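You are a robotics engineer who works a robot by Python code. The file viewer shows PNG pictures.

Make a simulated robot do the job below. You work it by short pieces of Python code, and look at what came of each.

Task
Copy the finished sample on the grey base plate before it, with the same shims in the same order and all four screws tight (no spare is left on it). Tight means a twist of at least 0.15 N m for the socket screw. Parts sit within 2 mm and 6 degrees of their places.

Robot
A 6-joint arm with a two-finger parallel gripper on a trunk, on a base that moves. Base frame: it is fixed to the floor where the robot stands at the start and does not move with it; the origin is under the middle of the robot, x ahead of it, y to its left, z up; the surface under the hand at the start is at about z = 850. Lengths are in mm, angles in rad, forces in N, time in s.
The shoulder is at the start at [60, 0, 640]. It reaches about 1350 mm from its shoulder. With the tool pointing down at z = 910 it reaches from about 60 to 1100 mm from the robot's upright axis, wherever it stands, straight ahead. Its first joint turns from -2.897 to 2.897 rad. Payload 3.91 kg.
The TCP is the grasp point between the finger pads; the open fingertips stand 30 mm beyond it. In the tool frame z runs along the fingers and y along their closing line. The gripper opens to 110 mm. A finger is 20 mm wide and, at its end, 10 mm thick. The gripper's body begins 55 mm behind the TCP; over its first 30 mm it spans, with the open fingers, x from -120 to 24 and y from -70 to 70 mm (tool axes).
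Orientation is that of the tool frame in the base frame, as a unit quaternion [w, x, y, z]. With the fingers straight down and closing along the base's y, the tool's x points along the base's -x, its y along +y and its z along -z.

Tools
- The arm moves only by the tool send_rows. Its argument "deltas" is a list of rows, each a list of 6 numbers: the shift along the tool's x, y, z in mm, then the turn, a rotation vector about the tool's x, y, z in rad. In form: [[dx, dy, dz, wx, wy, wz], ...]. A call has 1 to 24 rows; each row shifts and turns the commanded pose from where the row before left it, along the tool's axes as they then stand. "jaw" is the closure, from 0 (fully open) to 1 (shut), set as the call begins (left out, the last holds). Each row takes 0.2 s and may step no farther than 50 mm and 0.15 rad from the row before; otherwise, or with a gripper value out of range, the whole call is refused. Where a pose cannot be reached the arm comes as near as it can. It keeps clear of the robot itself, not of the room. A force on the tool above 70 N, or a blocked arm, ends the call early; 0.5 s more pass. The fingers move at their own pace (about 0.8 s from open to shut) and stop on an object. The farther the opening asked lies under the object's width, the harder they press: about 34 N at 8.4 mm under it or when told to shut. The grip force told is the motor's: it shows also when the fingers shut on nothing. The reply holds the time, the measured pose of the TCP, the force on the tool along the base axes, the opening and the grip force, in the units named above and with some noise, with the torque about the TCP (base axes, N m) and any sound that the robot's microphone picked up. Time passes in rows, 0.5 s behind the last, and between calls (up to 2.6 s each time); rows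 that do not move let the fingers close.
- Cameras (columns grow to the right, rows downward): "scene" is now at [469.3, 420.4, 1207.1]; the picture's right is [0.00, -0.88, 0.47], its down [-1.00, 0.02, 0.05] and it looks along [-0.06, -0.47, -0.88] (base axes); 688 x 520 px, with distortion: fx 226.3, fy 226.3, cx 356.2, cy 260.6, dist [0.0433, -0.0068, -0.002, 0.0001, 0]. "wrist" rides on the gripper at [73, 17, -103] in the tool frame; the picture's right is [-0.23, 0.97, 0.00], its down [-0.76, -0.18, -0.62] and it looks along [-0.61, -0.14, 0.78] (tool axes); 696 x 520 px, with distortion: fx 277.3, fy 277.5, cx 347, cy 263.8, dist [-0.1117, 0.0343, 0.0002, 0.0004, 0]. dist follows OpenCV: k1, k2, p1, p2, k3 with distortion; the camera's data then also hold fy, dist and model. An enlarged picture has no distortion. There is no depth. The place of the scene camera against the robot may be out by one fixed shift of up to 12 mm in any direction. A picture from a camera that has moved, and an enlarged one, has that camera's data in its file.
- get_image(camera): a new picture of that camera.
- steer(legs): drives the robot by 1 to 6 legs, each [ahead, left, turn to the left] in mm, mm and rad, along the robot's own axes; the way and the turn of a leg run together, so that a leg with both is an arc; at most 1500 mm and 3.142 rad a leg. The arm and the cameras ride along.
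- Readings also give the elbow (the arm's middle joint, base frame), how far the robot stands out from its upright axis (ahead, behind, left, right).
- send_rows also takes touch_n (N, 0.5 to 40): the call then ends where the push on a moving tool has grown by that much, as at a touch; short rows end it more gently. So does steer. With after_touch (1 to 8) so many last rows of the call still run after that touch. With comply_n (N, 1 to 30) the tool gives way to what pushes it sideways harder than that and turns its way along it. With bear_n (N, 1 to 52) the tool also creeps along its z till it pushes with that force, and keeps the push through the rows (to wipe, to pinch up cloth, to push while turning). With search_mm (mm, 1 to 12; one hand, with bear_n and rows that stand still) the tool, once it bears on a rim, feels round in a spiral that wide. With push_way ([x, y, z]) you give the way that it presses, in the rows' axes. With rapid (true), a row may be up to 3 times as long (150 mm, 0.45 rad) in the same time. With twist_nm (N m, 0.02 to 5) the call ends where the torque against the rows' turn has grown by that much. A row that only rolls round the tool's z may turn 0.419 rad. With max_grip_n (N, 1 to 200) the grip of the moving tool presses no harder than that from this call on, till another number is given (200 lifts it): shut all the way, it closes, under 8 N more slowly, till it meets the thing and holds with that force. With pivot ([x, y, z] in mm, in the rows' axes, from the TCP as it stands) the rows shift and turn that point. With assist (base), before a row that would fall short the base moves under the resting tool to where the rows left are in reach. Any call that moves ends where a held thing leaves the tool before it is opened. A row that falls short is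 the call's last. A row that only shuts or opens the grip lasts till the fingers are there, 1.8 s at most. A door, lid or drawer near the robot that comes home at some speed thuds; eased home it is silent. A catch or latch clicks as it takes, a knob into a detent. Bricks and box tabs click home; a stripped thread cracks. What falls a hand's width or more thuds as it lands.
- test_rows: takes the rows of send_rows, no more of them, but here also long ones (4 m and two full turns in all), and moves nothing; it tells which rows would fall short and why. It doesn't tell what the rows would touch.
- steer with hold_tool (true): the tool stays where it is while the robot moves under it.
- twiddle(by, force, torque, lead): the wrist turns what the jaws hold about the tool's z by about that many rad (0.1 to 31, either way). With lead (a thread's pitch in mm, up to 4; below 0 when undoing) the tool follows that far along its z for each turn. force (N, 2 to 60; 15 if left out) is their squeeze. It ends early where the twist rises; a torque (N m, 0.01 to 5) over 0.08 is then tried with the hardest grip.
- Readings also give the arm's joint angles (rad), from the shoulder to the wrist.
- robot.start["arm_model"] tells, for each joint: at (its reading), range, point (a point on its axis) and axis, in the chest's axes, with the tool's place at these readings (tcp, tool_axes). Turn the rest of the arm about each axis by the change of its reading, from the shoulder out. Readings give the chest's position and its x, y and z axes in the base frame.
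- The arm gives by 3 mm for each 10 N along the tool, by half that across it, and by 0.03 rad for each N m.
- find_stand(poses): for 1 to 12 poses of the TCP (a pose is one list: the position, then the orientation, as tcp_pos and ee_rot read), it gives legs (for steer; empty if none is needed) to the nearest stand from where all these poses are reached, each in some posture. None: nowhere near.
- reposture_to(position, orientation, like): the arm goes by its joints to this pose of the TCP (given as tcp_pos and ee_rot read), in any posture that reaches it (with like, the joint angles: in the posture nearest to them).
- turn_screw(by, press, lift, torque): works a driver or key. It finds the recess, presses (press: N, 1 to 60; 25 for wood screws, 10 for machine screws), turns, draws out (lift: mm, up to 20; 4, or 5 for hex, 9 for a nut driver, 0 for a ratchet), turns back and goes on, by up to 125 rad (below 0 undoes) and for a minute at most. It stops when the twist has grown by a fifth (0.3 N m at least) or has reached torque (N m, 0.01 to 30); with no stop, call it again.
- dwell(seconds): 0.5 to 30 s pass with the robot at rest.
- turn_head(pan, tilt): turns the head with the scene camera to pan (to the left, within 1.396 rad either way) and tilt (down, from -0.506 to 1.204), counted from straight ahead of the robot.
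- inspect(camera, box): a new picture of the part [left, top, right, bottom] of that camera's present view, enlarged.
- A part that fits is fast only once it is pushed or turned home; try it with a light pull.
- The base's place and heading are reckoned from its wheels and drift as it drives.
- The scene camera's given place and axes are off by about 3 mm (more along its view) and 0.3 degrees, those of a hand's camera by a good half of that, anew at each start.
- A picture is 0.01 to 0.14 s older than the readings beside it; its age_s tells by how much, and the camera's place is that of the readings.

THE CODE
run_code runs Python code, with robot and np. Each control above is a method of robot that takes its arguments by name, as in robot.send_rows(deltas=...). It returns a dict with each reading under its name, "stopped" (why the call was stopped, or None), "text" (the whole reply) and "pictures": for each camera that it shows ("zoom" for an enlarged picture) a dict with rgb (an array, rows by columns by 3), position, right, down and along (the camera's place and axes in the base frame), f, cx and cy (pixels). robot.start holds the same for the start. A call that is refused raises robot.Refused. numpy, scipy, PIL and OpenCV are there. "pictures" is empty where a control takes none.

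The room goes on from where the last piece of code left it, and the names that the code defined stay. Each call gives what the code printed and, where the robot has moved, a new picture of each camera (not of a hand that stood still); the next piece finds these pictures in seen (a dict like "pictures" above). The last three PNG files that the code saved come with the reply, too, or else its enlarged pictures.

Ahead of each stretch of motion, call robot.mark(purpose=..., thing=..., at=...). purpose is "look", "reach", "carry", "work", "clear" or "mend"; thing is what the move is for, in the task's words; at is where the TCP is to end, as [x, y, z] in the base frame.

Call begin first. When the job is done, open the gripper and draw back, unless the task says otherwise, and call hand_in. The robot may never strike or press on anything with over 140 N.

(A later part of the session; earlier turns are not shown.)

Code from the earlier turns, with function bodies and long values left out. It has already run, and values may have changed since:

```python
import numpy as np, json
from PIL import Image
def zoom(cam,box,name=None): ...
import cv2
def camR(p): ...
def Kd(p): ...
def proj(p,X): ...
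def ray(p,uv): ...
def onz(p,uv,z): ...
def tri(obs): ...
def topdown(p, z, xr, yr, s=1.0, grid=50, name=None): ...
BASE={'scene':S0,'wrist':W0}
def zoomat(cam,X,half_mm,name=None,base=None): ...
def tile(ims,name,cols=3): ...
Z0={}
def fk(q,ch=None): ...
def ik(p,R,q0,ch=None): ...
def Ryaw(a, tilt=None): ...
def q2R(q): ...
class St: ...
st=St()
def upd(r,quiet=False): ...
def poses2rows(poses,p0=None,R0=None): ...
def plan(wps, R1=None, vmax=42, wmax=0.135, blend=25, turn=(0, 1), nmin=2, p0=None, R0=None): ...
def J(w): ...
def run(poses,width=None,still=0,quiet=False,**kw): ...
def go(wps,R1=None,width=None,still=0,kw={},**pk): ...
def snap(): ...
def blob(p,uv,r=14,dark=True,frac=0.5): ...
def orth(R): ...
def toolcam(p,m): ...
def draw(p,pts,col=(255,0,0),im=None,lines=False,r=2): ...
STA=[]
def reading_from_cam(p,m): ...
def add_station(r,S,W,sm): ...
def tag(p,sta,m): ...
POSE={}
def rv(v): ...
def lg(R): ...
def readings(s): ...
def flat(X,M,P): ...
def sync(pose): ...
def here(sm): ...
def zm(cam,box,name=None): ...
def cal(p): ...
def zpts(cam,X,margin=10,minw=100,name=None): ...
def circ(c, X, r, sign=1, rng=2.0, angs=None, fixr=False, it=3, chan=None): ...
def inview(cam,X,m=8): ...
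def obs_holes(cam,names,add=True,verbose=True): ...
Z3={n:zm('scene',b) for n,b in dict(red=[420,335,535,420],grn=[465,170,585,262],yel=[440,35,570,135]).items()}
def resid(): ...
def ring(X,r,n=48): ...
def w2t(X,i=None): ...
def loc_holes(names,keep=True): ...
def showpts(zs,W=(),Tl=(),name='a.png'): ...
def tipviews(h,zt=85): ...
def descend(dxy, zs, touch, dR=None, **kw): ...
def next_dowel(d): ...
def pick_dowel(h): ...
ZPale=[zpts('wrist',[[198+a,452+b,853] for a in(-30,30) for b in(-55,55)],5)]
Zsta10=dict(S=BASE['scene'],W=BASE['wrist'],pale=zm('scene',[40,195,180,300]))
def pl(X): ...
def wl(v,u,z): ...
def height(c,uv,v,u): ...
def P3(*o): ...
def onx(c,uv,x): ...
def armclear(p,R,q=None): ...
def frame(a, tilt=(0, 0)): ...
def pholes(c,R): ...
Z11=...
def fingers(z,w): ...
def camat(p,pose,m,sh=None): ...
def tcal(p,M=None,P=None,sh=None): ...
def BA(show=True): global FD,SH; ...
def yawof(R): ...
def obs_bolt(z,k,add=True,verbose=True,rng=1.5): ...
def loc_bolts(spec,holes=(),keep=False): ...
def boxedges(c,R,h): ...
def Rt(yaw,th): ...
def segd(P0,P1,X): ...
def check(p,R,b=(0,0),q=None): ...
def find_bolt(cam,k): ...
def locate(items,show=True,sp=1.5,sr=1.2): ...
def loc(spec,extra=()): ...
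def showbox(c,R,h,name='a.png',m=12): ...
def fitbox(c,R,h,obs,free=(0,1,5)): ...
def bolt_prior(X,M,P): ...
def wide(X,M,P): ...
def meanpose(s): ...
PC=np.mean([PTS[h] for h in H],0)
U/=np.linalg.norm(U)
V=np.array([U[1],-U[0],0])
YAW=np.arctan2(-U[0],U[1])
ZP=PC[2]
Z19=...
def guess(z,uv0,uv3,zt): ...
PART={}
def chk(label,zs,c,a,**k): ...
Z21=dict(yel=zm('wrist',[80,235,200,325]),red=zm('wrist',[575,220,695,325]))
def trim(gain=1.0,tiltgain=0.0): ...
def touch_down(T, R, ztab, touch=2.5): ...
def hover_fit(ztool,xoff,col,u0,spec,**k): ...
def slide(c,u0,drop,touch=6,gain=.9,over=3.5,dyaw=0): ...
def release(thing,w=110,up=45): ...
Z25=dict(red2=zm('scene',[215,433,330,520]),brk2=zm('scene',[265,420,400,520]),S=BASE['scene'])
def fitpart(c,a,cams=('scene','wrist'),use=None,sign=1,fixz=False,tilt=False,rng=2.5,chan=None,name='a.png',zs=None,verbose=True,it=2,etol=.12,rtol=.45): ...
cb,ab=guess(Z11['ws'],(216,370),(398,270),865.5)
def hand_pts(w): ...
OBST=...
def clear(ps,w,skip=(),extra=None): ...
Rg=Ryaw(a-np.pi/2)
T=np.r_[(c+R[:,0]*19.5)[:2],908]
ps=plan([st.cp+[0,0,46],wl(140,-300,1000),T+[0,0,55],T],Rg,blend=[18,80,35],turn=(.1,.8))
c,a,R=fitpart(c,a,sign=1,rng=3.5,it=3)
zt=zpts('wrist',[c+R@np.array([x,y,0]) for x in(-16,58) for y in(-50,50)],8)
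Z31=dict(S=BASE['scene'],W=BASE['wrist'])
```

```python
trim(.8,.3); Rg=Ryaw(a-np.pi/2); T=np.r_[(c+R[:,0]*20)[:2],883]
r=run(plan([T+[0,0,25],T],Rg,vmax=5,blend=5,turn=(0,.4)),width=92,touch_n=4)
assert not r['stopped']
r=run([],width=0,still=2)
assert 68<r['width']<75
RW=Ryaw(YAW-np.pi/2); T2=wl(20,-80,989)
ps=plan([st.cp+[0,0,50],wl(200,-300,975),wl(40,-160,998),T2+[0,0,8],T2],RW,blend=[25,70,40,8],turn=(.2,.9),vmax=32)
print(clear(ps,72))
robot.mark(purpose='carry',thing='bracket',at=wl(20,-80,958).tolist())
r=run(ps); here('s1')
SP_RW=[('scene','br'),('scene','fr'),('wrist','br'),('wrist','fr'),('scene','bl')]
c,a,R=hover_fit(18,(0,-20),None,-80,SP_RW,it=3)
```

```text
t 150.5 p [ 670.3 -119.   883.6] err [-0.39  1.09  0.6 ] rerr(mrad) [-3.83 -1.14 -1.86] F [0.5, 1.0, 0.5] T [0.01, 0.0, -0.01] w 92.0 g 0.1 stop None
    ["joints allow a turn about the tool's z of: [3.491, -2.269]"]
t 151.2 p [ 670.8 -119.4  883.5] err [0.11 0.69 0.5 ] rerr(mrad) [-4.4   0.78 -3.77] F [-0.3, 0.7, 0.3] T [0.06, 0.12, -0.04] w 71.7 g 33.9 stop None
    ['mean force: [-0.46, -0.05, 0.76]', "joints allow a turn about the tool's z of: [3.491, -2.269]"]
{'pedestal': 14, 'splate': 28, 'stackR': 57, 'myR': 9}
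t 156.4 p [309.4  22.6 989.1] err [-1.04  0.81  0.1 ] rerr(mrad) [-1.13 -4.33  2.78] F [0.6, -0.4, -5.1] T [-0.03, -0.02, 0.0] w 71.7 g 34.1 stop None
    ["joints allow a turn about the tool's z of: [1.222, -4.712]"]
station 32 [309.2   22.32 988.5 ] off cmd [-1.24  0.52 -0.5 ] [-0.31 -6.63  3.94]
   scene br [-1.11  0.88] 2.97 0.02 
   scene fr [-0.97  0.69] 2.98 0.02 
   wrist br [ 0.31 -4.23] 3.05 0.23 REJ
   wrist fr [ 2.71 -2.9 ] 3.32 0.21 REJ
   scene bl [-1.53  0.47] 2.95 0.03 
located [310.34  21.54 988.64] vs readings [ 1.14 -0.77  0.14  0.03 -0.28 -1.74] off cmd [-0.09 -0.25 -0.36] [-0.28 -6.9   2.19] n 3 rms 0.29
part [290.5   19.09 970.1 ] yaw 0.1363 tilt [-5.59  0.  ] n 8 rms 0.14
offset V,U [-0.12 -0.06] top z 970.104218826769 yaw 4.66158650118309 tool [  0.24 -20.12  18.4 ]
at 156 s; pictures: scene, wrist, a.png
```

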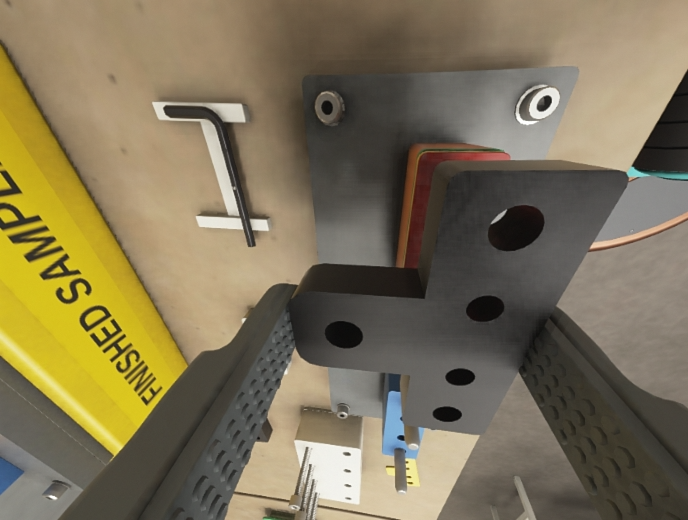

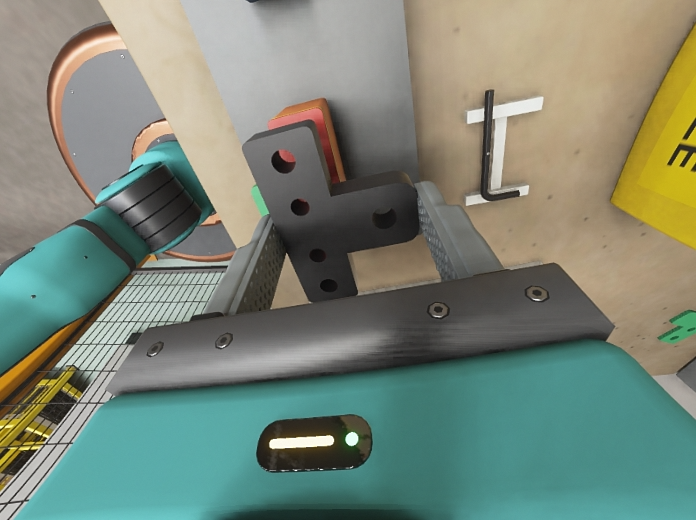

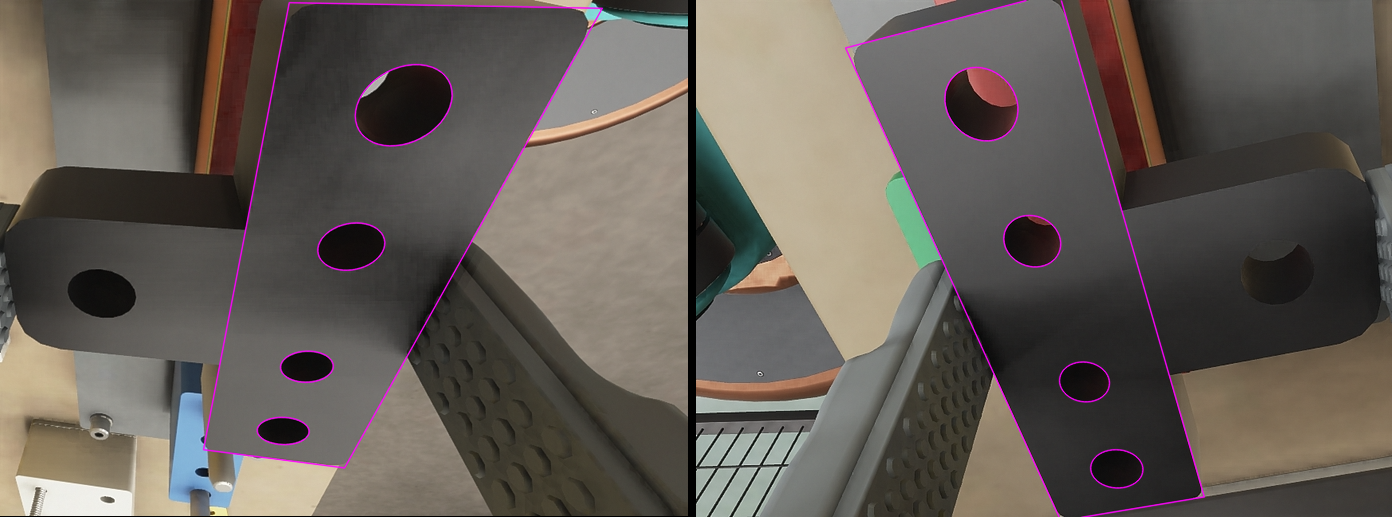

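```python
r=slide(c,-80,c[2]-(ZP+64.6),touch=9,dyaw=-.003,over=4.5)
here('s1'); print(POSE[st.i][0][2]-18.4-ZP)
S10=Zsta10['S']; cp_,ap=guess(S10,(73,262),(145,250),852.5); print(cp_,ap)
PART['pale']=chk('pale',[Zsta10['pale'],ZPale[0],Z0['pale']],cp_,ap,sign=0,name='b.png',chan=(1,1,-1),etol=.2,rtol=.8)
```

```text
t 159.7 p [310.1  22.3 960.3] err [-0.44  0.44  4.79] rerr(mrad) [2.64 3.01 0.14] F [0.3, -1.4, -2.2] T [0.17, 0.02, -0.01] w 71.7 g 34.1 stop stopped in row 13: the force on the tool changed by as much as was asked; the commanded pose now lies on the row's line, as far along as the tool got
    ["joints allow a turn about the tool's z of: [1.222, -4.712]", "stopped in row 13: the force on the tool changed by as much as was asked; the commanded pose now lies on the row's line, as far along as the tool got"]
station 33 [309.67  22.11 959.58] off cmd [-0.87  0.25 -0.72] [ 3.06  1.86 -1.34]
65.67371258976823
[194.36 449.3  852.5 ] 0.34547492388590584
pale
part [193.96 449.53 852.43] yaw 0.3480 tilt [ 0.01 -0.  ] n 11 rms 4.14
at 160 s; pictures: scene, wrist
```

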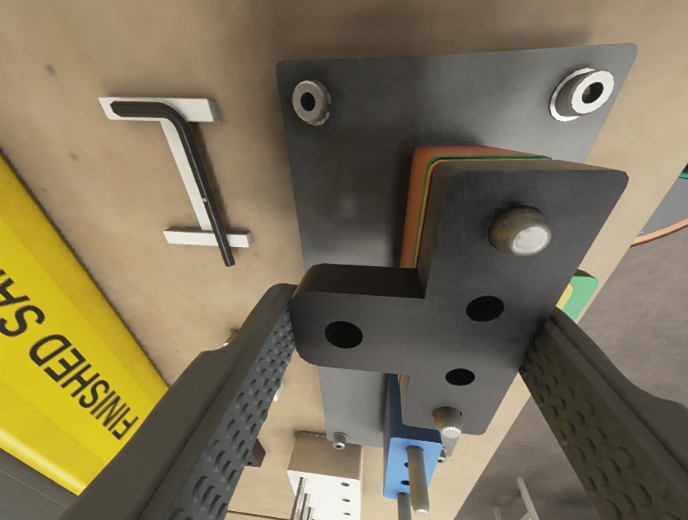

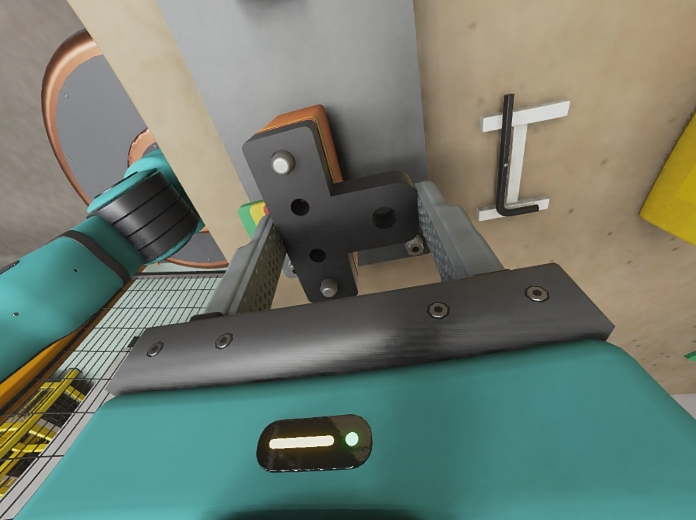

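```python
S11=Z11['S']; S12=STA[12]['cams'][1][1]; S15=STA[15]['cams'][1][1]; W19=Z19['W']; S25=Z25['S']; S31=Z31['S']; W31=Z31['W']
ZT=849.5
print('back edge',pl(onz(cal(S11),[(2,236),(38,274)],ZT)),pl(onz(cal(S12),[(25,340),(120,434),(200,519)],ZT)),pl(onz(cal(S25),[(2,338),(170,465),(235,519)],ZT)),pl(onz(cal(W31),[(2,296),(150,318)],ZT)))
print('pedestal',pl(onz(cal(S11),[(125,241),(330,240)],ZT)),pl(onz(cal(S31),[(213,268),(250,0)],ZT)),pl(onz(cal(W31),[(545,76),(440,278)],ZT)))
cr2,_=tri([(cal(Z11['red']),(316,215)),(cal(S25),(258,505))]); print(cr2)
print('red2 holes',pl(onz(cal(Z11['red']),[(316,215),(385,346)],ZT+2)),'tab',pl(onz(cal(Z11['red']),[(241,332),(178,126)],ZT+2)))
def onV(c,uv,v):
    d=ray(c,uv); o=np.array(c['position']); t=(v-pl(o)[0])/(d@V); return o+d*t[:,None]
print(pl(onV(cal(W19),[(610,316),(690,308),(690,360),(120,240),(130,320),(660,155),(690,290)],520))+[0,0,ZP])
tile([W19['rgb'],Z25['red2']['rgb']],'a.png',2); tile([S12['rgb'],STA[0]['cams'][1][1]['rgb']],'c.png',2);
```

```text
back edge [[ 540.58 -181.41  -26.01]
 [ 539.17 -145.13  -26.01]] [[ 539.62  314.63  -26.01]
 [ 542.25  607.18  -26.01]
 [ 556.41 1183.94  -26.01]] [[ 538.95 -451.65  -26.01]
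 [ 537.56 -272.48  -26.01]
 [ 541.13 -120.56  -26.01]] [[ 540.71 -583.08  -26.01]
 [ 539.15 -438.24  -26.01]]
pedestal [[ 434.5  -176.53  -26.01]
 [ 272.41 -176.07  -26.01]] [[ 299.16 -178.49  -26.01]
 [ 415.16 -177.75  -26.01]] [[ 270.98 -177.4   -26.01]
 [ 422.08 -174.84  -26.01]]
[777.66 -24.05 852.04]
red2 holes [[ 478.35 -186.55  -24.01]
 [ 483.06 -164.75  -24.01]] tab [[ 508.05 -167.35  -24.01]
 [ 490.79 -200.37  -24.01]]
[[ 520.    421.36 1202.25]
 [ 520.    583.15 1209.22]
 [ 520.    559.9  1321.2 ]
 [ 520.   -813.45  789.75]
 [ 520.   -815.7  1027.75]
 [ 520.    593.34  860.55]
 [ 520.    590.95 1170.14]]
at 160 s; pictures: a.png, c.png
```

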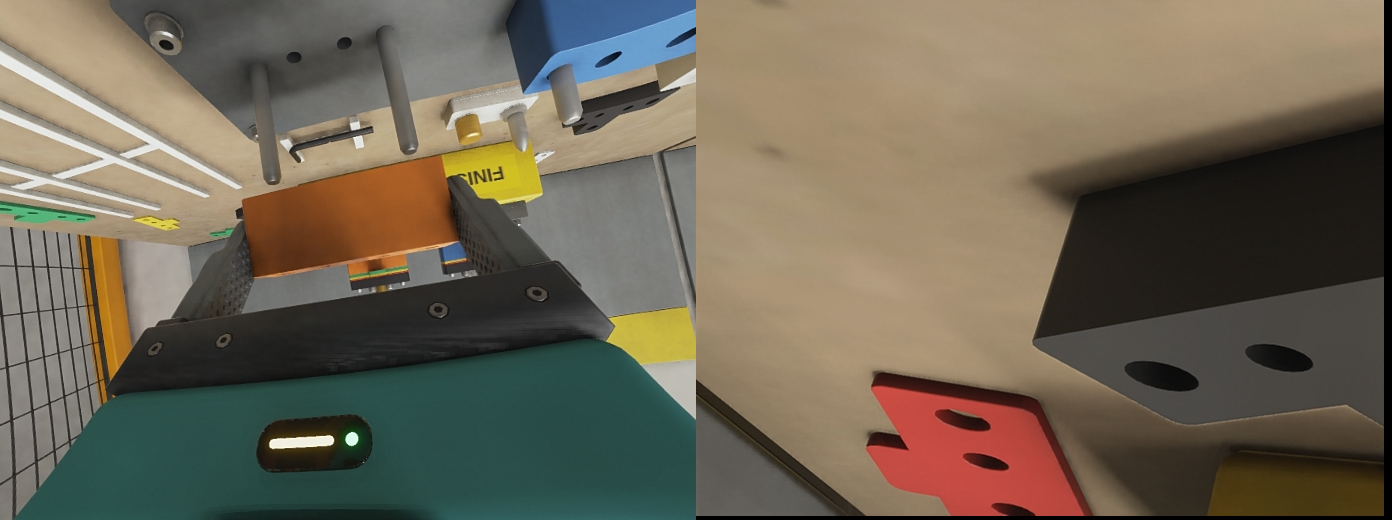

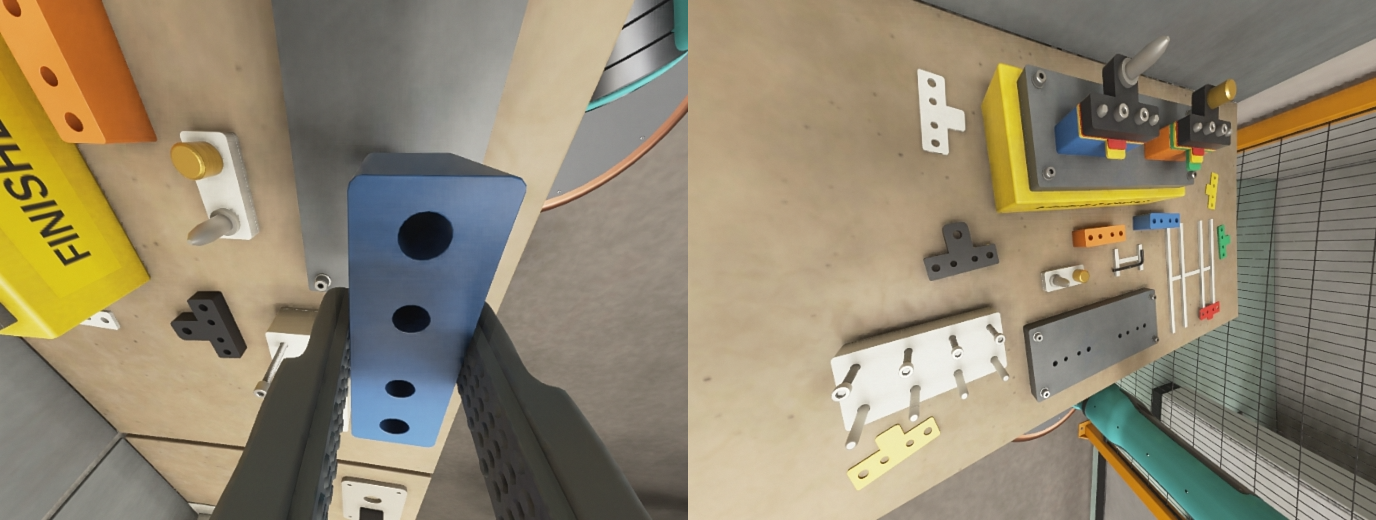

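```python
OBST['pedestal']=(268,435,-177,177,940); OBST['panel']=(540,600,-700,700,1500)
release('bracket',w=90)
c,a,_=PART['pale']; a=a+np.pi-2*np.pi; R=frame(a); Rg=Ryaw(a+np.pi/2); T=np.r_[(c-R[:,0]*9.5)[:2],898]
ps=plan([st.cp+[0,0,42],wl(0,150,1003),T+[0,0,60],T],Rg,blend=[15,60,35],turn=(.2,.8)); print(yawof(Rg),len(ps),clear(ps[2:],90))
robot.mark(purpose='reach',thing='yellow shim',at=[T[0],T[1],880])
r=run(ps); here('s1')
c,a,R=fitpart(c,a,sign=0,chan=(1,1,-1),rng=3.5,it=3); PART['pale']=(c,a,R); print(w2t(c),(a+np.pi/2-yawof(POSE[st.i][1]))*1000)
zt=zpts('wrist',[c+R@np.array([x,y,0]) for x in(-40,20) for y in(-50,50)],8)
def partview(z,c,R,name,h=62,s=5):
    xs=np.arange(h,-h,-1/s); Y,X=np.meshgrid(xs,xs); Pw=c+np.stack([X.ravel(),Y.ravel(),0*X.ravel()],1)@R.T
    uv=proj(cal(z),Pw).astype(np.float32).reshape(X.shape+(2,)); im=cv2.remap(z['rgb'],uv[...,0],uv[...,1],cv2.INTER_CUBIC).copy()
    for v in range(-60,61,10):
        k=int((h-v)*s); cv2.line(im,(0,k),(10,k),(255,0,255),1); cv2.putText(im,str(v),(12,k+4),0,.4,(255,0,255)); cv2.line(im,(k,0),(k,10),(255,0,255),1)
    if name: Image.fromarray(im).save(name)
    return im
im1=partview(zt,c,R,None); im2=partview(Z21['yel'],PART['yel'][0],PART['yel'][2],None); im3=partview(Z3['yel'],PART['yel'][0]+[.5,-1,.5],PART['yel'][2],None); tile([im1,im3],'b.png',2);
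```

```text
-1.2227824777417107 15 {'myR': 22, 'myL': 22, 'screws': 51, 'holder': 3}
t 164.8 p [200.6 452.7 896.7] err [-2.29 -0.07 -1.3 ] rerr(mrad) [ 2.13 -3.93  0.18] F [0.7, -0.1, 0.5] T [-0.04, 0.0, -0.03] w 89.5 g 0.0 stop None
    ["joints allow a turn about the tool's z of: [0.524, -5.236]"]
station 34 [199.67 452.59 896.89] off cmd [-3.22 -0.17 -1.11] [ 1.77 -2.5   1.21]
   s1 0 [0.01 0.02] r 5.39 e 0.02 
   s1 1 [0.02 0.03] r 4.71 e 0.02 
   s1 2 [ 0.04 -0.01] r 4.68 e 0.02 
   s1 3 [ 0.05 -0.01] r 5.36 e 0.03 
   w 0 [-0.05 -0.04] r 5.39 e 0.02 
   w 1 [-0.02 -0.01] r 4.69 e 0.02 
   w 2 [-0.03 -0.01] r 4.68 e 0.02 
   w 3 [-0.02 -0.03] r 5.37 e 0.02 
part [192.21 449.84 852.3 ] yaw -2.7966 tilt [ 0. -0.] n 8 rms 0.29
[-0.07 -8.09 44.56] -4.190109105791429
at 165 s; pictures: scene, wrist, a.png, b.png
```

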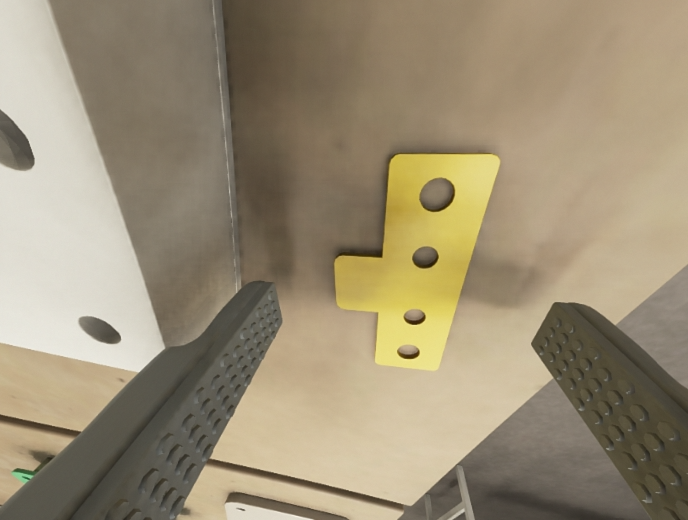

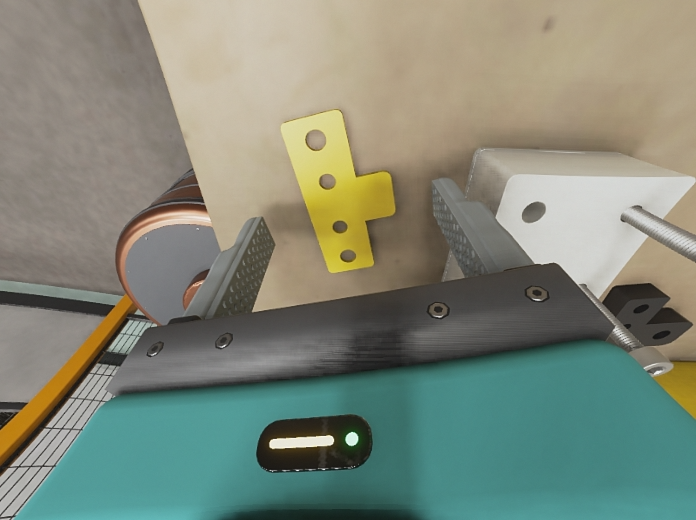

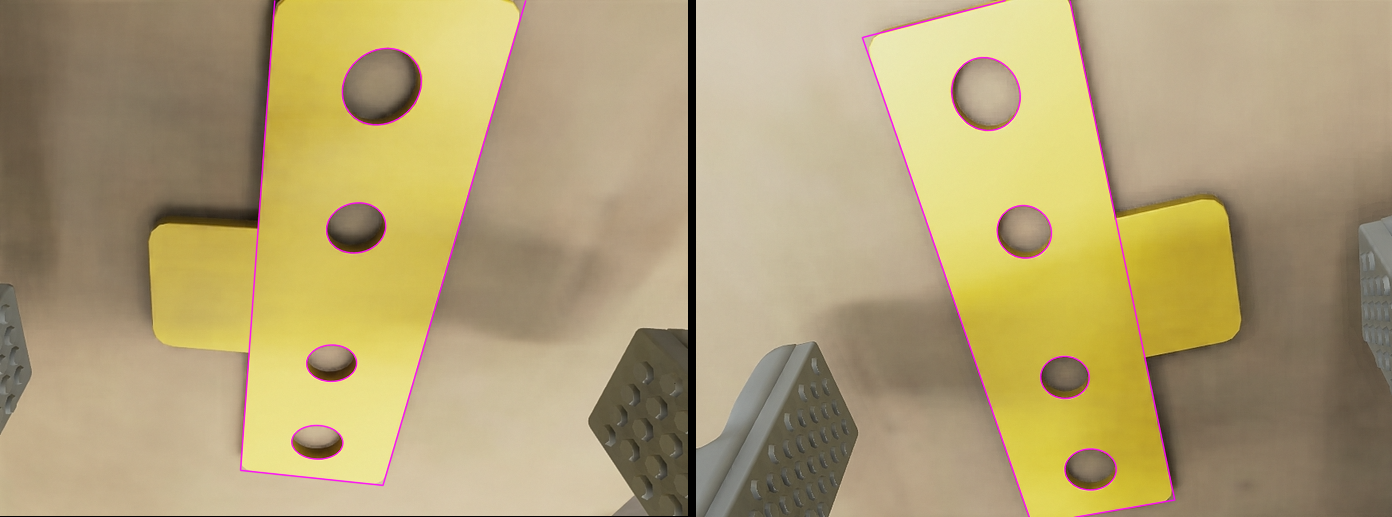

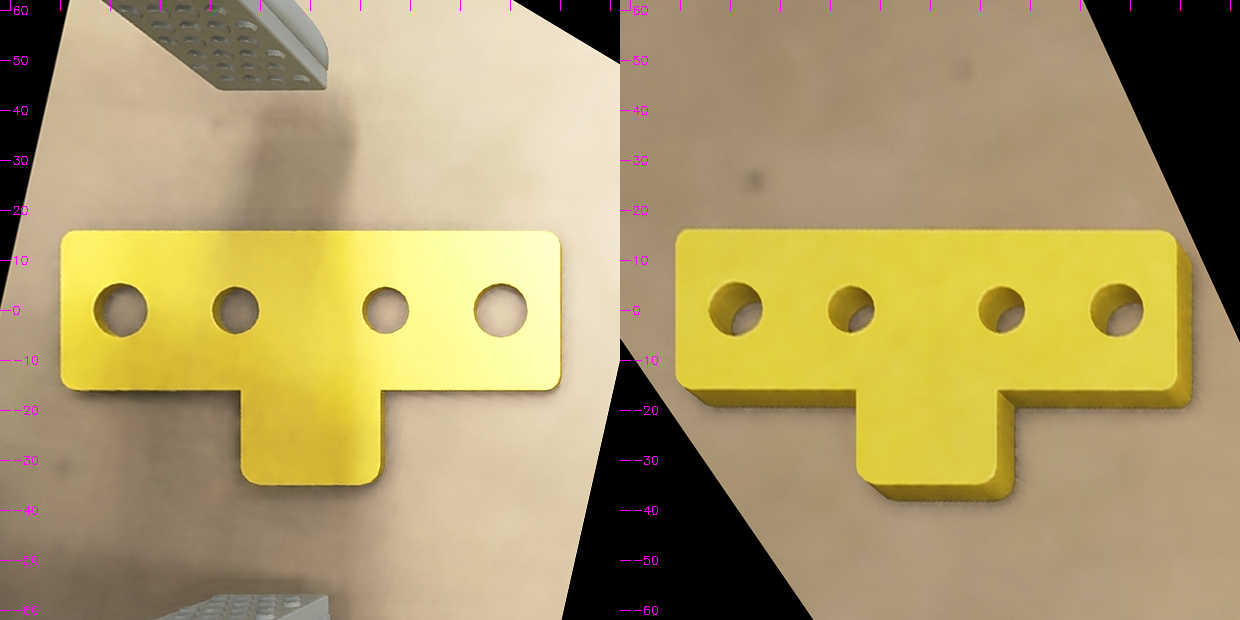

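```python
def touch_down(T,R,ztab,touch=2.5,width=None):
    z0=st.cp[2]; zs=[z0-1.5,z0-4]
    while zs[-1]>ztab+30+6: zs.append(zs[-1]-4)
    while zs[-1]>ztab+30-3: zs.append(zs[-1]-1.2)
    p0=st.cp.copy(); ps=[(np.r_[p0[:2]+(T[:2]-p0[:2])*min(1,(k+1)/2),z],R) for k,z in enumerate(zs)]
    r=run(ps,width=width,touch_n=touch)
    if r['stopped']: st.cp=np.r_[T[:2],st.p[2]]
    return r
def planyaw(wps,y1,th0=0,th1=0,turn=(0,1),vmax=40,wmax=.135,**k):
    # like plan, but the yaw runs to y1 by the given sense (it may be more than half a turn)
    y0=st.yaw; n0=int(np.ceil((abs(y1-y0)+abs(th1-th0))/wmax/(turn[1]-turn[0])))
    for n in range(max(2,n0),200):
        ps=plan(wps,None,vmax=vmax,nmin=n,**k); n=len(ps)
        t=(np.arange(n)+1)/n; w=np.clip((t-turn[0])/(turn[1]-turn[0]),0,1); w=.65*w+.35*(3*w*w-2*w**3)
        Rs=[Rt(y0+(y1-y0)*x,th0+(th1-th0)*x) for x in w]
        if max(np.linalg.norm(lg(A.T@B)) for A,B in zip([st.cR]+Rs[:-1],Rs))<=.145: break
    return [(p,R) for (p,_),R in zip(ps,Rs)]
trim(.8,.3); Rg=Ryaw(a+np.pi/2); T=c-R[:,0]*9.5
r=touch_down(T,Rg,849.5,width=68)
r=run([],width=0,still=2)
assert 47<r['width']<53
st.yaw=a+np.pi/2; T2=wl(-9.5,80,986)
ps=planyaw([st.cp+[0,0,60],wl(-50,260,995),wl(-15,130,1000),T2+[0,0,8],T2],YAW+np.pi/2,turn=(.15,.93),vmax=30,blend=[25,50,30,8])
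ex=np.array([(x,y,31) for x in(-50,0,50) for y in(-26,6)]); cl=clear(ps,51,extra=ex); print(len(ps),cl,robot.test_rows(deltas=poses2rows(ps[:24]))['text'])
```

```text
t 167.4 p [201.8 452.8 880.4] err [ 0.65 -0.26  4.89] rerr(mrad) [ 1.64 -1.15  3.17] F [-0.2, 0.2, 0.8] T [0.03, -0.09, -0.04] w 67.5 g 0.1 stop stopped in row 10: the force on the tool changed by as much as was asked; the commanded pose now lies on the row's line, as far along as the tool got
    ["joints allow a turn about the tool's z of: [0.524, -5.236]", "stopped in row 10: the force on the tool changed by as much as was asked; the commanded pose now lies on the row's line, as far along as the tool got"]
t 168.3 p [202.5 452.3 880.3] err [ 1.35 -0.76 -0.1 ] rerr(mrad) [ 0.49 -2.79  3.17] F [0.9, -0.7, 1.7] T [0.01, -0.06, -0.02] w 49.4 g 33.7 stop None
    ['mean force: [-0.08, -0.06, 1.4]', "joints allow a turn about the tool's z of: [0.524, -5.236]"]
31 {'myL': 5, 'holder': 23} every row is in reach
at 168 s; pictures: scene, wrist
```

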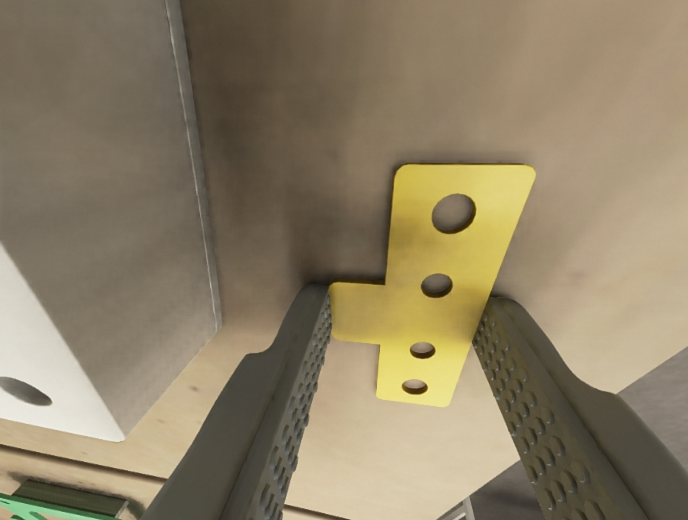

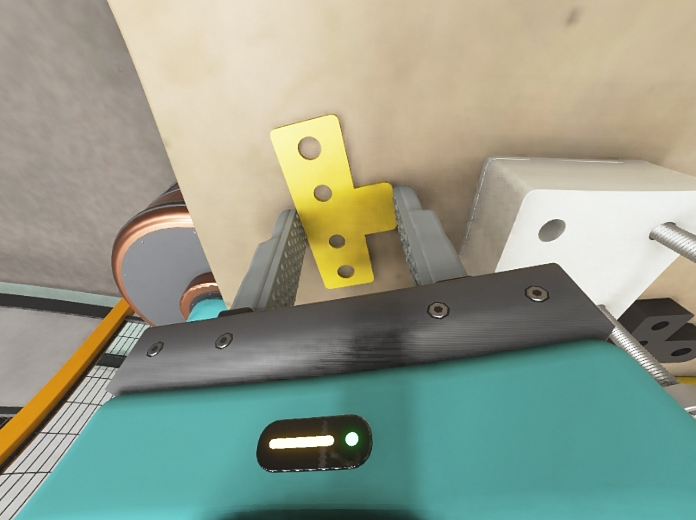

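```python
def sched(wps,n,y0,y1,k0,k1,th0=0,th1=0,**k):
    ps=plan(wps,None,nmin=n,**k); n=len(ps); v=np.zeros(n); v[k0:k1]=1; v[k0]=v[k1-1]=.6; w=np.cumsum(v)/v.sum()
    out=[(p,Rt(y0+(y1-y0)*x,th0+(th1-th0)*x)) for (p,_),x in zip(ps,w)]
    rows=np.array(poses2rows(out)); print('rows',n,'max step',np.linalg.norm(rows[:,:3],axis=1).max().round(1),np.linalg.norm(rows[:,3:],axis=1).max().round(3)); return out
ps=sched([st.cp+[0,0,70],wl(-50,260,997),wl(-15,130,1000),T2+[0,0,8],T2],24,st.yaw,YAW+np.pi/2,3,24,blend=[25,50,30,8])
cl=clear(ps,51,extra=ex); print(cl)
assert cl.get('holder',99)>10 and cl.get('screws',99)>15 and cl['myL']>3
robot.mark(purpose='carry',thing='yellow shim',at=wl(-9.5,80,951).tolist())
r=run(ps); st.yaw=YAW+np.pi/2; here('s1')
SP_L=[('scene','bl'),('scene','fl'),('wrist','bl'),('wrist','fl'),('wrist','br'),('wrist','fr')]
c,a,R=hover_fit(27.9,(0,-9.5),(1,1,-1),80,SP_L[:2]+SP_L[4:],it=3)
```

```text
rows 24 max step 16.7 0.145
{'myR': 59, 'myL': 5, 'holder': 23}
t 173.6 p [261.  177.3 986.1] err [0.81 0.77 0.1 ] rerr(mrad) [-8.47 -0.56  5.61] F [-0.1, 0.5, -1.2] T [-0.02, -0.03, 0.0] w 49.4 g 34.2 stop None
    ["joints allow a turn about the tool's z of: [4.014, -1.92]"]
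station 35 [261.28 176.66 986.03] off cmd [1.09 0.13 0.03] [-7.61  0.42  3.17]
   scene bl [-0.39  1.35] 2.90 0.05 
   scene fl [-0.11  1.12] 2.97 0.02 
located [261.27 175.43 986.35] vs readings [-0.   -1.24  0.32 -0.01 -0.   -2.65] off cmd [ 1.09 -1.11  0.35] [-7.62  0.42  0.53] n 2 rms 0.1
part [270.51 175.75 958.44] yaw 0.1268 tilt [-6.18 -0.  ] n 7 rms 1.24
offset V,U [ 0.63 -2.14] top z 958.4386109785987 yaw -4.904742845044829 tool [ 0.69 -9.24 27.91]
at 174 s; pictures: scene, wrist, a.png
```

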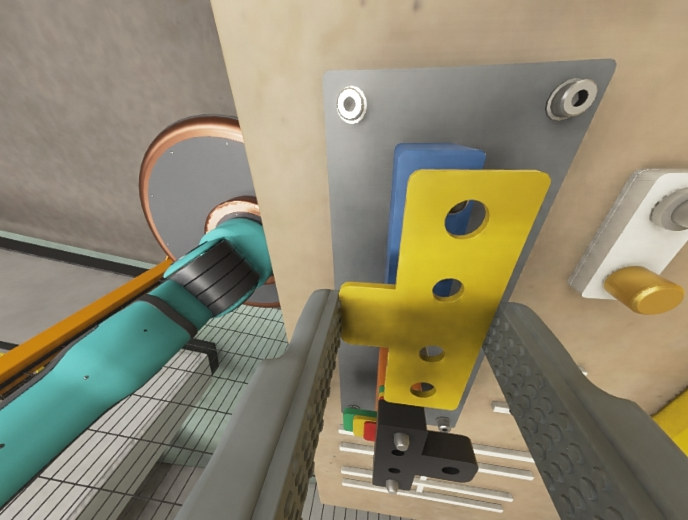

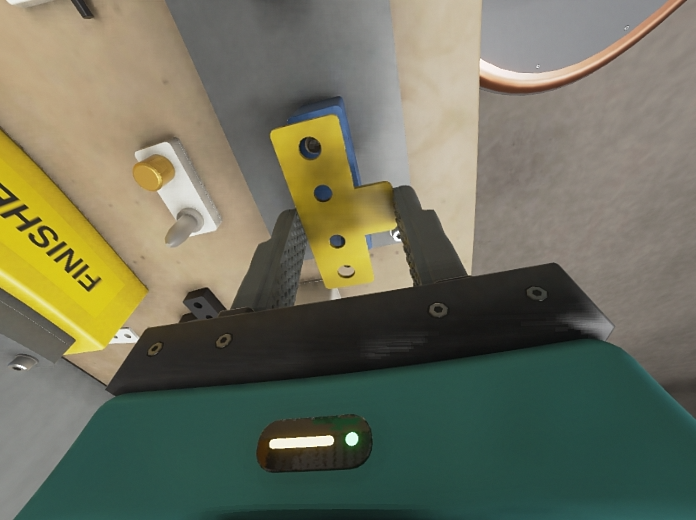

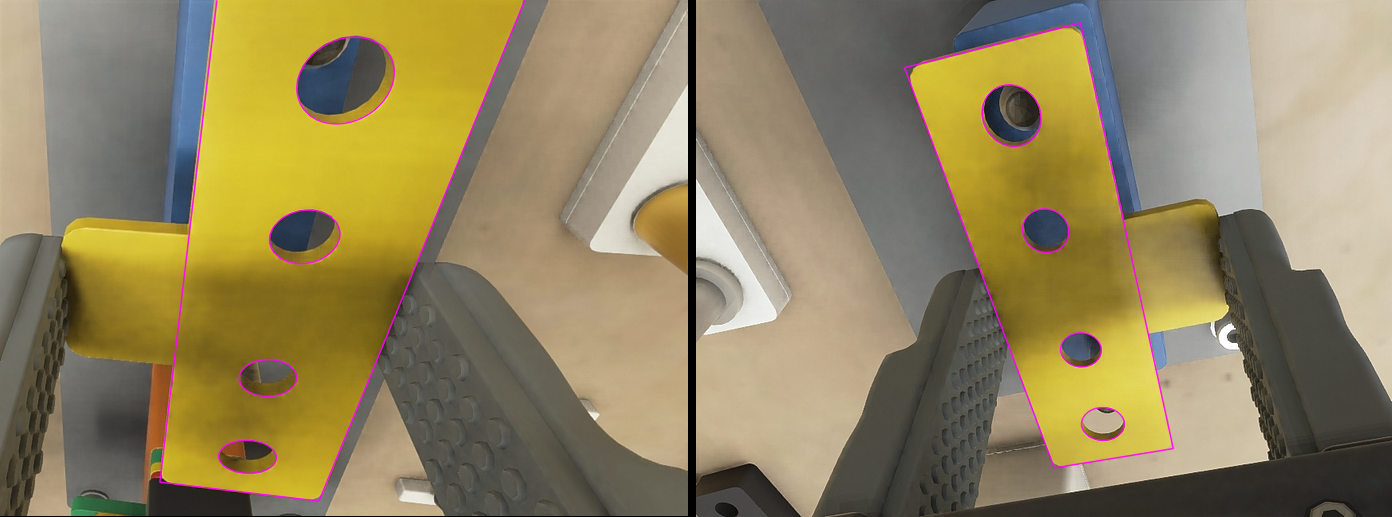

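```python
zq=zpts('wrist',np.r_[pholes(c,R)+9,pholes(c,R)-9],14)
X,r_,e=circ(cal(zq),wl(0,42,947.7),3.2,0,1.5); print('dowel top',pl(X),r_,e, pl(onz(cal(zq),(325,107),947.7)))
Image.fromarray(draw(cal(zq),ring(wl(0,42,947.7),3.3),lines=True)).save('a.png')
if abs(pl(X)[1]-42)<1.2 and abs(pl(X)[0])<1.2:
    st.cR=rv([-.003,0,0])@st.cR
    r=slide(c,80,c[2]-(ZP+44.3+3),touch=4,dyaw=.004,gain=.95); here('s1'); print(POSE[st.i][0][2]-27.9-ZP)
```

```text
dowel top [ 0.65 41.26 72.19] 3.8143841947952555 0.13396122207963262 [-0.01 40.73 72.19]
t 177.0 p [261.9 179.2 950.5] err [2.57 0.73 3.63] rerr(mrad) [3.   0.02 5.94] F [0.3, 0.8, 0.7] T [0.1, -0.01, 0.03] w 49.4 g 33.8 stop stopped in row 14: the force on the tool changed by as much as was asked; the commanded pose now lies on the row's line, as far along as the tool got
    ["joints allow a turn about the tool's z of: [4.014, -1.92]", "stopped in row 14: the force on the tool changed by as much as was asked; the commanded pose now lies on the row's line, as far along as the tool got"]
station 36 [261.85 178.46 950.71] off cmd [ 2.53 -0.01  0.21] [3.12 1.43 5.49]
47.298704397747656
at 177 s; pictures: scene, wrist, a.png
```

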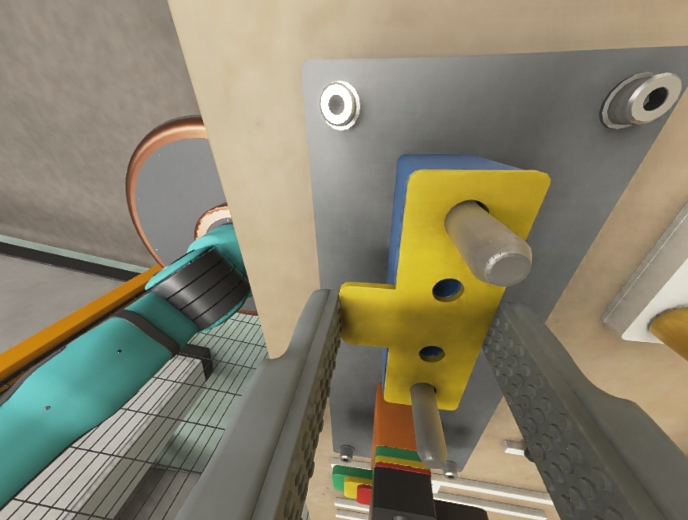

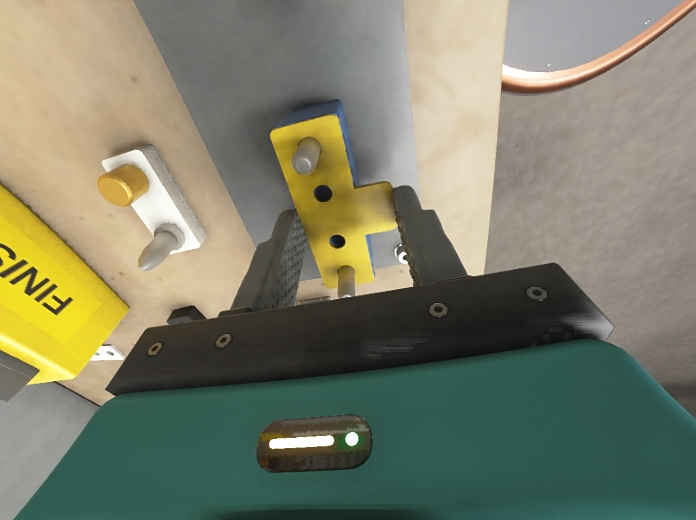

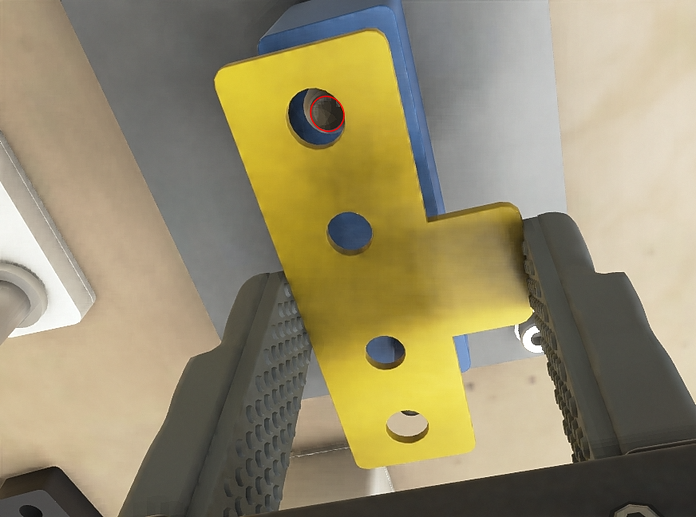

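```python
A=onz(cal(Z11['red']),(316,215),851); a0=YAW-.212+np.pi; c0=A-frame(a0)[:,1]*38
PART['red2']=chk('red2',[Z11['red'],Z25['red2']],c0,a0,sign=1,name='a.png',chan=(1,-1,0),etol=.3,rtol=1.1,use=[(0,),(0,1)]); c,a,R=PART['red2']; print(pl(c),a-np.pi-YAW)
def lean_grip(c,a,side,th,row,dz=0):
    R=frame(a); yaw=a-np.pi/2 if side>0 else a+np.pi/2-2*np.pi; Rg=Rt(yaw,side*th); corner=np.array([10*side,0,30.5])
    X=c+R[:,1]*row; X[2]=ZT+dz; return X-Rg@corner,Rg,yaw
for side in(1,-1):
    for th in(12,16,20,25,30):
        for row in(30,38,44):
            T,Rg,yaw=lean_grip(c,a,side,np.radians(th),row); print(side,th,row,clear([(T,Rg)],46))
T,Rg,yaw=lean_grip(c,a,1,np.radians(25),40); print(check(T,Rg,(-130,-100)))
```

```text
red2
part [779.43  14.18 851.62] yaw 3.1119 tilt [0.01 0.  ] n 3 rms 5.92
[ 483.93 -149.12  -23.89] -0.1613351979621881
1 12 30 {'pedestal': 0, 'splate': 7, 'stackR': 34, 'padR': 57, 'panel': 0}
1 12 38 {'pedestal': 0, 'splate': 6, 'stackR': 39, 'padR': 57, 'panel': 0}
1 12 44 {'pedestal': 0, 'splate': 9, 'stackR': 43, 'padR': 57, 'panel': 1}
1 16 30 {'pedestal': 1, 'splate': 6, 'stackR': 38, 'padR': 57, 'panel': 0}
1 16 38 {'pedestal': 1, 'splate': 9, 'stackR': 43, 'padR': 57, 'panel': 1}
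1 16 44 {'pedestal': 1, 'splate': 15, 'stackR': 43, 'padR': 57, 'panel': 2}
1 20 30 {'pedestal': 1, 'splate': 8, 'stackR': 43, 'padR': 57, 'panel': 1}
1 20 38 {'pedestal': 1, 'splate': 15, 'stackR': 43, 'padR': 58, 'panel': 3}
1 20 44 {'pedestal': 1, 'splate': 20, 'stackR': 43, 'padR': 59, 'panel': 3}
1 25 30 {'pedestal': 1, 'splate': 15, 'stackR': 43, 'padR': 60, 'panel': 3}
1 25 38 {'pedestal': 2, 'splate': 21, 'stackR': 43, 'panel': 4}
1 25 44 {'pedestal': 1, 'splate': 21, 'stackR': 43, 'panel': 5}
1 30 30 {'pedestal': 2, 'splate': 21, 'stackR': 43, 'panel': 4}
1 30 38 {'pedestal': 1, 'splate': 21, 'stackR': 43, 'panel': 5}
1 30 44 {'pedestal': 0, 'splate': 21, 'stackR': 44, 'panel': 6}
-1 12 30 {'pedestal': 0, 'splate': 7, 'stackR': 34, 'panel': 0}
-1 12 38 {'pedestal': 0, 'splate': 6, 'stackR': 39, 'panel': 0}
-1 12 44 {'pedestal': 0, 'splate': 9, 'stackR': 44, 'panel': 1}
-1 16 30 {'pedestal': 1, 'splate': 6, 'stackR': 38, 'panel': 0}
-1 16 38 {'pedestal': 1, 'splate': 9, 'stackR': 44, 'panel': 1}
-1 16 44 {'pedestal': 1, 'splate': 15, 'stackR': 49, 'panel': 2}
-1 20 30 {'pedestal': 1, 'splate': 8, 'stackR': 43, 'panel': 1}
-1 20 38 {'pedestal': 1, 'splate': 15, 'stackR': 49, 'panel': 3}
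-1 20 44 {'pedestal': 4, 'splate': 20, 'stackR': 54, 'panel': 3}
-1 25 30 {'pedestal': 1, 'splate': 15, 'stackR': 49, 'panel': 3}
-1 25 38 {'pedestal': 5, 'splate': 22, 'stackR': 56, 'panel': 4}
-1 25 44 {'pedestal': 4, 'splate': 28, 'panel': 5}
-1 30 30 {'pedestal': 5, 'splate': 22, 'stackR': 56, 'panel': 4}
-1 30 38 {'pedestal': 4, 'splate': 28, 'panel': 5}
-1 30 44 {'pedestal': 5, 'splate': 31, 'panel': 6}
q [ 0.02  0.46  0.    1.35  0.45  1.35 -1.66] e 0.0 table 113 forearm-sample 137 elbow [ 233. -107. 1152.]
at 177 s; pictures: a.png
```

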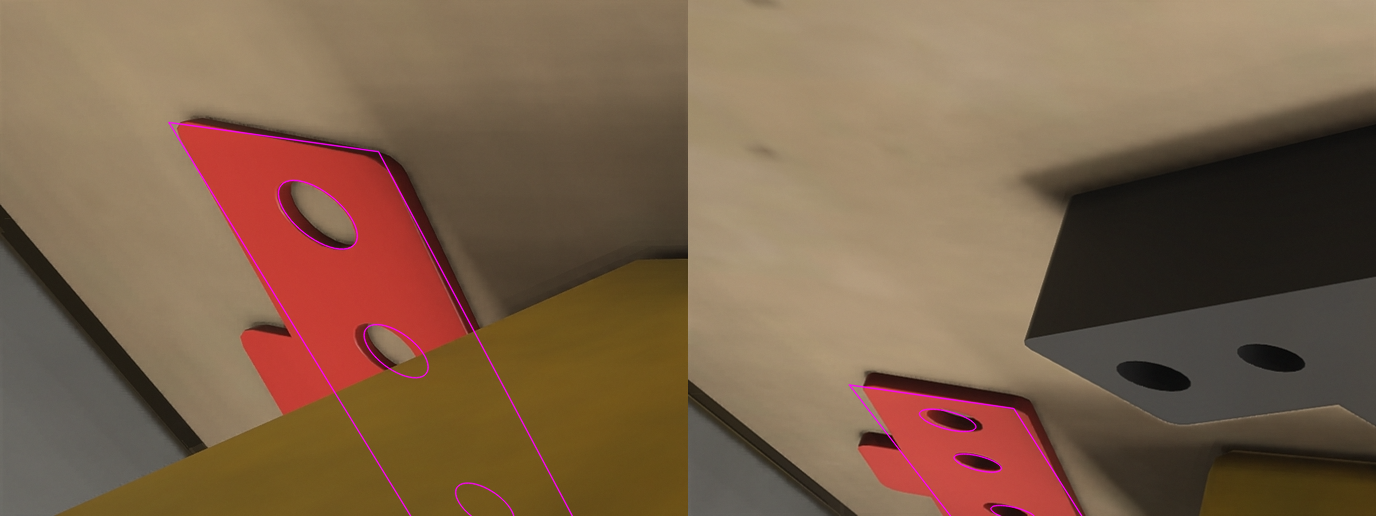

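```python
a=YAW-.215+np.pi; R=frame(a); c=np.r_[A[:2],851.5]-R[:,1]*38; PART['red2']=(c,a,R); print(pl(c))
W31=Z31['W']; print('green spare',pl(onz(cal(W31),[(107,262),(167,294),(93,265),(178,258)],854.5)))
CP=c+R[:,1]*44; res=[]
for side in(1,-1):
    for dy in np.radians([0,10,20,30,40,50]):
        for th in np.radians([25,30,35,40,45,50]):
            for roll in np.radians([0,8,16]):
                yaw=(YAW+np.pi/2-dy) if side>0 else (YAW-np.pi/2-dy)
                Rg=rv(-U*roll)@Rt(yaw,side*th); HP=hand_pts(0); X=HP@Rg.T; tip=X[HP[:,2]==30]; lo=tip[:,2].min(); cpt=tip[tip[:,2]<lo+.3].mean(0)
                T=CP-cpt; low=(T+X[HP[:,2]<-22])[:,2].min()-ZT
                cl=clear([(T,Rg)],0); res.append((min(min(cl.values()),low),side,round(np.degrees(dy)),round(np.degrees(th)),round(np.degrees(roll)),cl,round(low)))
res.sort(key=lambda x:-x[0])
for x in res[:10]: print(x)
print()
for x in [x for x in res if x[4]==0][:8]: print(x)
```

```text
[ 487.32 -149.23  -24.01]
green spare [[ 463.48 -454.87  -21.01]
 [ 491.01 -408.36  -21.01]
 [ 470.05 -469.12  -21.01]
 [ 444.8  -390.5   -21.01]]
(14, -1, 0, 25, 16, {'pedestal': 20, 'splate': 36, 'stackR': 51, 'panel': 14}, 25)
(np.float64(13.782997501068735), -1, 10, 30, 16, {'pedestal': 19, 'splate': 36, 'panel': 23}, 14)
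(13, -1, 0, 30, 16, {'pedestal': 28, 'splate': 39, 'stackR': 60, 'panel': 13}, 18)
(13, -1, 20, 35, 0, {'pedestal': 14, 'splate': 31, 'panel': 13}, 18)
(12, -1, 10, 25, 16, {'pedestal': 12, 'splate': 29, 'stackR': 56, 'panel': 22}, 21)
(np.float64(10.532355960685436), -1, 0, 35, 16, {'pedestal': 30, 'splate': 45, 'panel': 12}, 11)
(np.float64(10.481671186784183), -1, 20, 35, 8, {'pedestal': 18, 'splate': 35, 'panel': 16}, 10)
(np.float64(10.407968115930203), -1, 20, 40, 0, {'pedestal': 22, 'splate': 39, 'panel': 15}, 10)
(10, -1, 10, 35, 8, {'pedestal': 27, 'splate': 44, 'panel': 10}, 12)
(10, -1, 20, 30, 8, {'pedestal': 10, 'splate': 27, 'stackR': 60, 'panel': 14}, 18)

(13, -1, 20, 35, 0, {'pedestal': 14, 'splate': 31, 'panel': 13}, 18)
(np.float64(10.407968115930203), -1, 20, 40, 0, {'pedestal': 22, 'splate': 39, 'panel': 15}, 10)
(10, -1, 30, 40, 0, {'pedestal': 10, 'splate': 27, 'stackR': 59, 'panel': 24}, 10)
(9, 1, 10, 50, 0, {'pedestal': 9, 'splate': 28, 'panel': 10}, 13)
(8, -1, 10, 40, 0, {'pedestal': 29, 'splate': 50, 'panel': 8}, 10)
(7, -1, 10, 35, 0, {'pedestal': 25, 'splate': 42, 'panel': 7}, 18)
(7, -1, 20, 30, 0, {'pedestal': 7, 'splate': 24, 'stackR': 57, 'panel': 10}, 26)
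(6, 1, 20, 30, 0, {'pedestal': 6, 'splate': 24, 'stackR': 51, 'panel': 10}, 60)
at 177 s; pictures: none, as the robot has not moved
```

```python
YD=YAW-np.pi/2-np.radians(10); THD=-np.radians(28); ROLL=np.radians(16); RDg=rv(-U*ROLL)@Rt(YD,THD)
HP=hand_pts(0); tip=HP[HP[:,2]==30]; COR=tip[(tip@RDg.T)[:,2].argmin()]; print('corner',COR,'lean dir',pl(PC-RDg[:,2]*100)[:2])
hole=c+R[:,1]*39.5; Tc=hole-RDg@COR; print(clear([(Tc,RDg)],0),check(Tc,RDg,(-130,-100)))
drag=[wl(465,-255,851.5),wl(385,-335,851.5)]
dp=plan(drag,None,p0=hole,R0=RDg,vmax=12,blend=45); p=hole.copy(); tail=c-R[:,1]*25
for q,_ in dp:
    d=q-tail; tail=q-d/np.linalg.norm(d)*64.5
yv=d/np.linalg.norm(d); cf=q-yv*39.5; af=np.arctan2(-yv[0],yv[1])%(2*np.pi); print('final',pl(cf),af,len(dp),clear([(q-RDg@COR,RDg) for q,_ in dp],0))
Tg=cf-frame(af)[:,0]*6; Tg[2]=880; print('regrip',clear([(Tg,Ryaw(af-np.pi/2))],62),clear([(Tg,Ryaw(af))],110))
Th=Tc+V*-12+U*-45+[0,0,28]
def sched2(wps,n,Rfun,**k):
    ps=plan(wps,None,nmin=n,**k); n=len(ps); out=[(p,Rfun(i,n)) for i,(p,_) in enumerate(ps)]
    rows=np.array(poses2rows(out)); print('rows',n,'max step',np.linalg.norm(rows[:,:3],axis=1).max().round(1),np.linalg.norm(rows[:,3:],axis=1).max().round(3)); return out
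def ramp(i,k0,k1):
    v=np.ones(k1-k0); v[0]=v[-1]=.6; w=np.r_[np.zeros(k0),np.cumsum(v)/v.sum(),np.ones(100)]; return w[i]
y0=st.yaw
psA=sched2([st.cp+[0,0,50],wl(60,-150,1020),wl(330,-330,1005),Th+V*-45+U*-50+[0,0,45],Th],30,lambda i,n: rv(-U*ROLL*ramp(i,17,n-1))@Rt(y0+(YD-y0)*ramp(i,2,27),THD*ramp(i,17,n-1)),blend=[15,80,80,30])
print(clear(psA[3:],40),clear([(Th,RDg)],0))
```

```text
corner [-10. -10.  30.] lean dir [-32.17 -46.23]
{'pedestal': 12, 'splate': 29, 'stackR': 58, 'panel': 22} q [0.04 0.38 0.   1.5  0.62 1.07 1.25] e 0.0 table 137 forearm-sample 149 elbow [ 192. -113. 1174.]
final [ 409.25 -303.82  -24.01] 2.612133633700643 17 {'pedestal': 15, 'splate': 32, 'stackR': 59, 'panel': 22}
regrip {'pedestal': 30, 'splate': 46, 'panel': 26} {'pedestal': 46, 'splate': 50, 'panel': 53}
rows 30 max step 28.1 0.146
{'pedestal': 37, 'myR': 28, 'myL': 24, 'panel': 34} {'pedestal': 50, 'panel': 34}
at 177 s; pictures: none, as the robot has not moved
```

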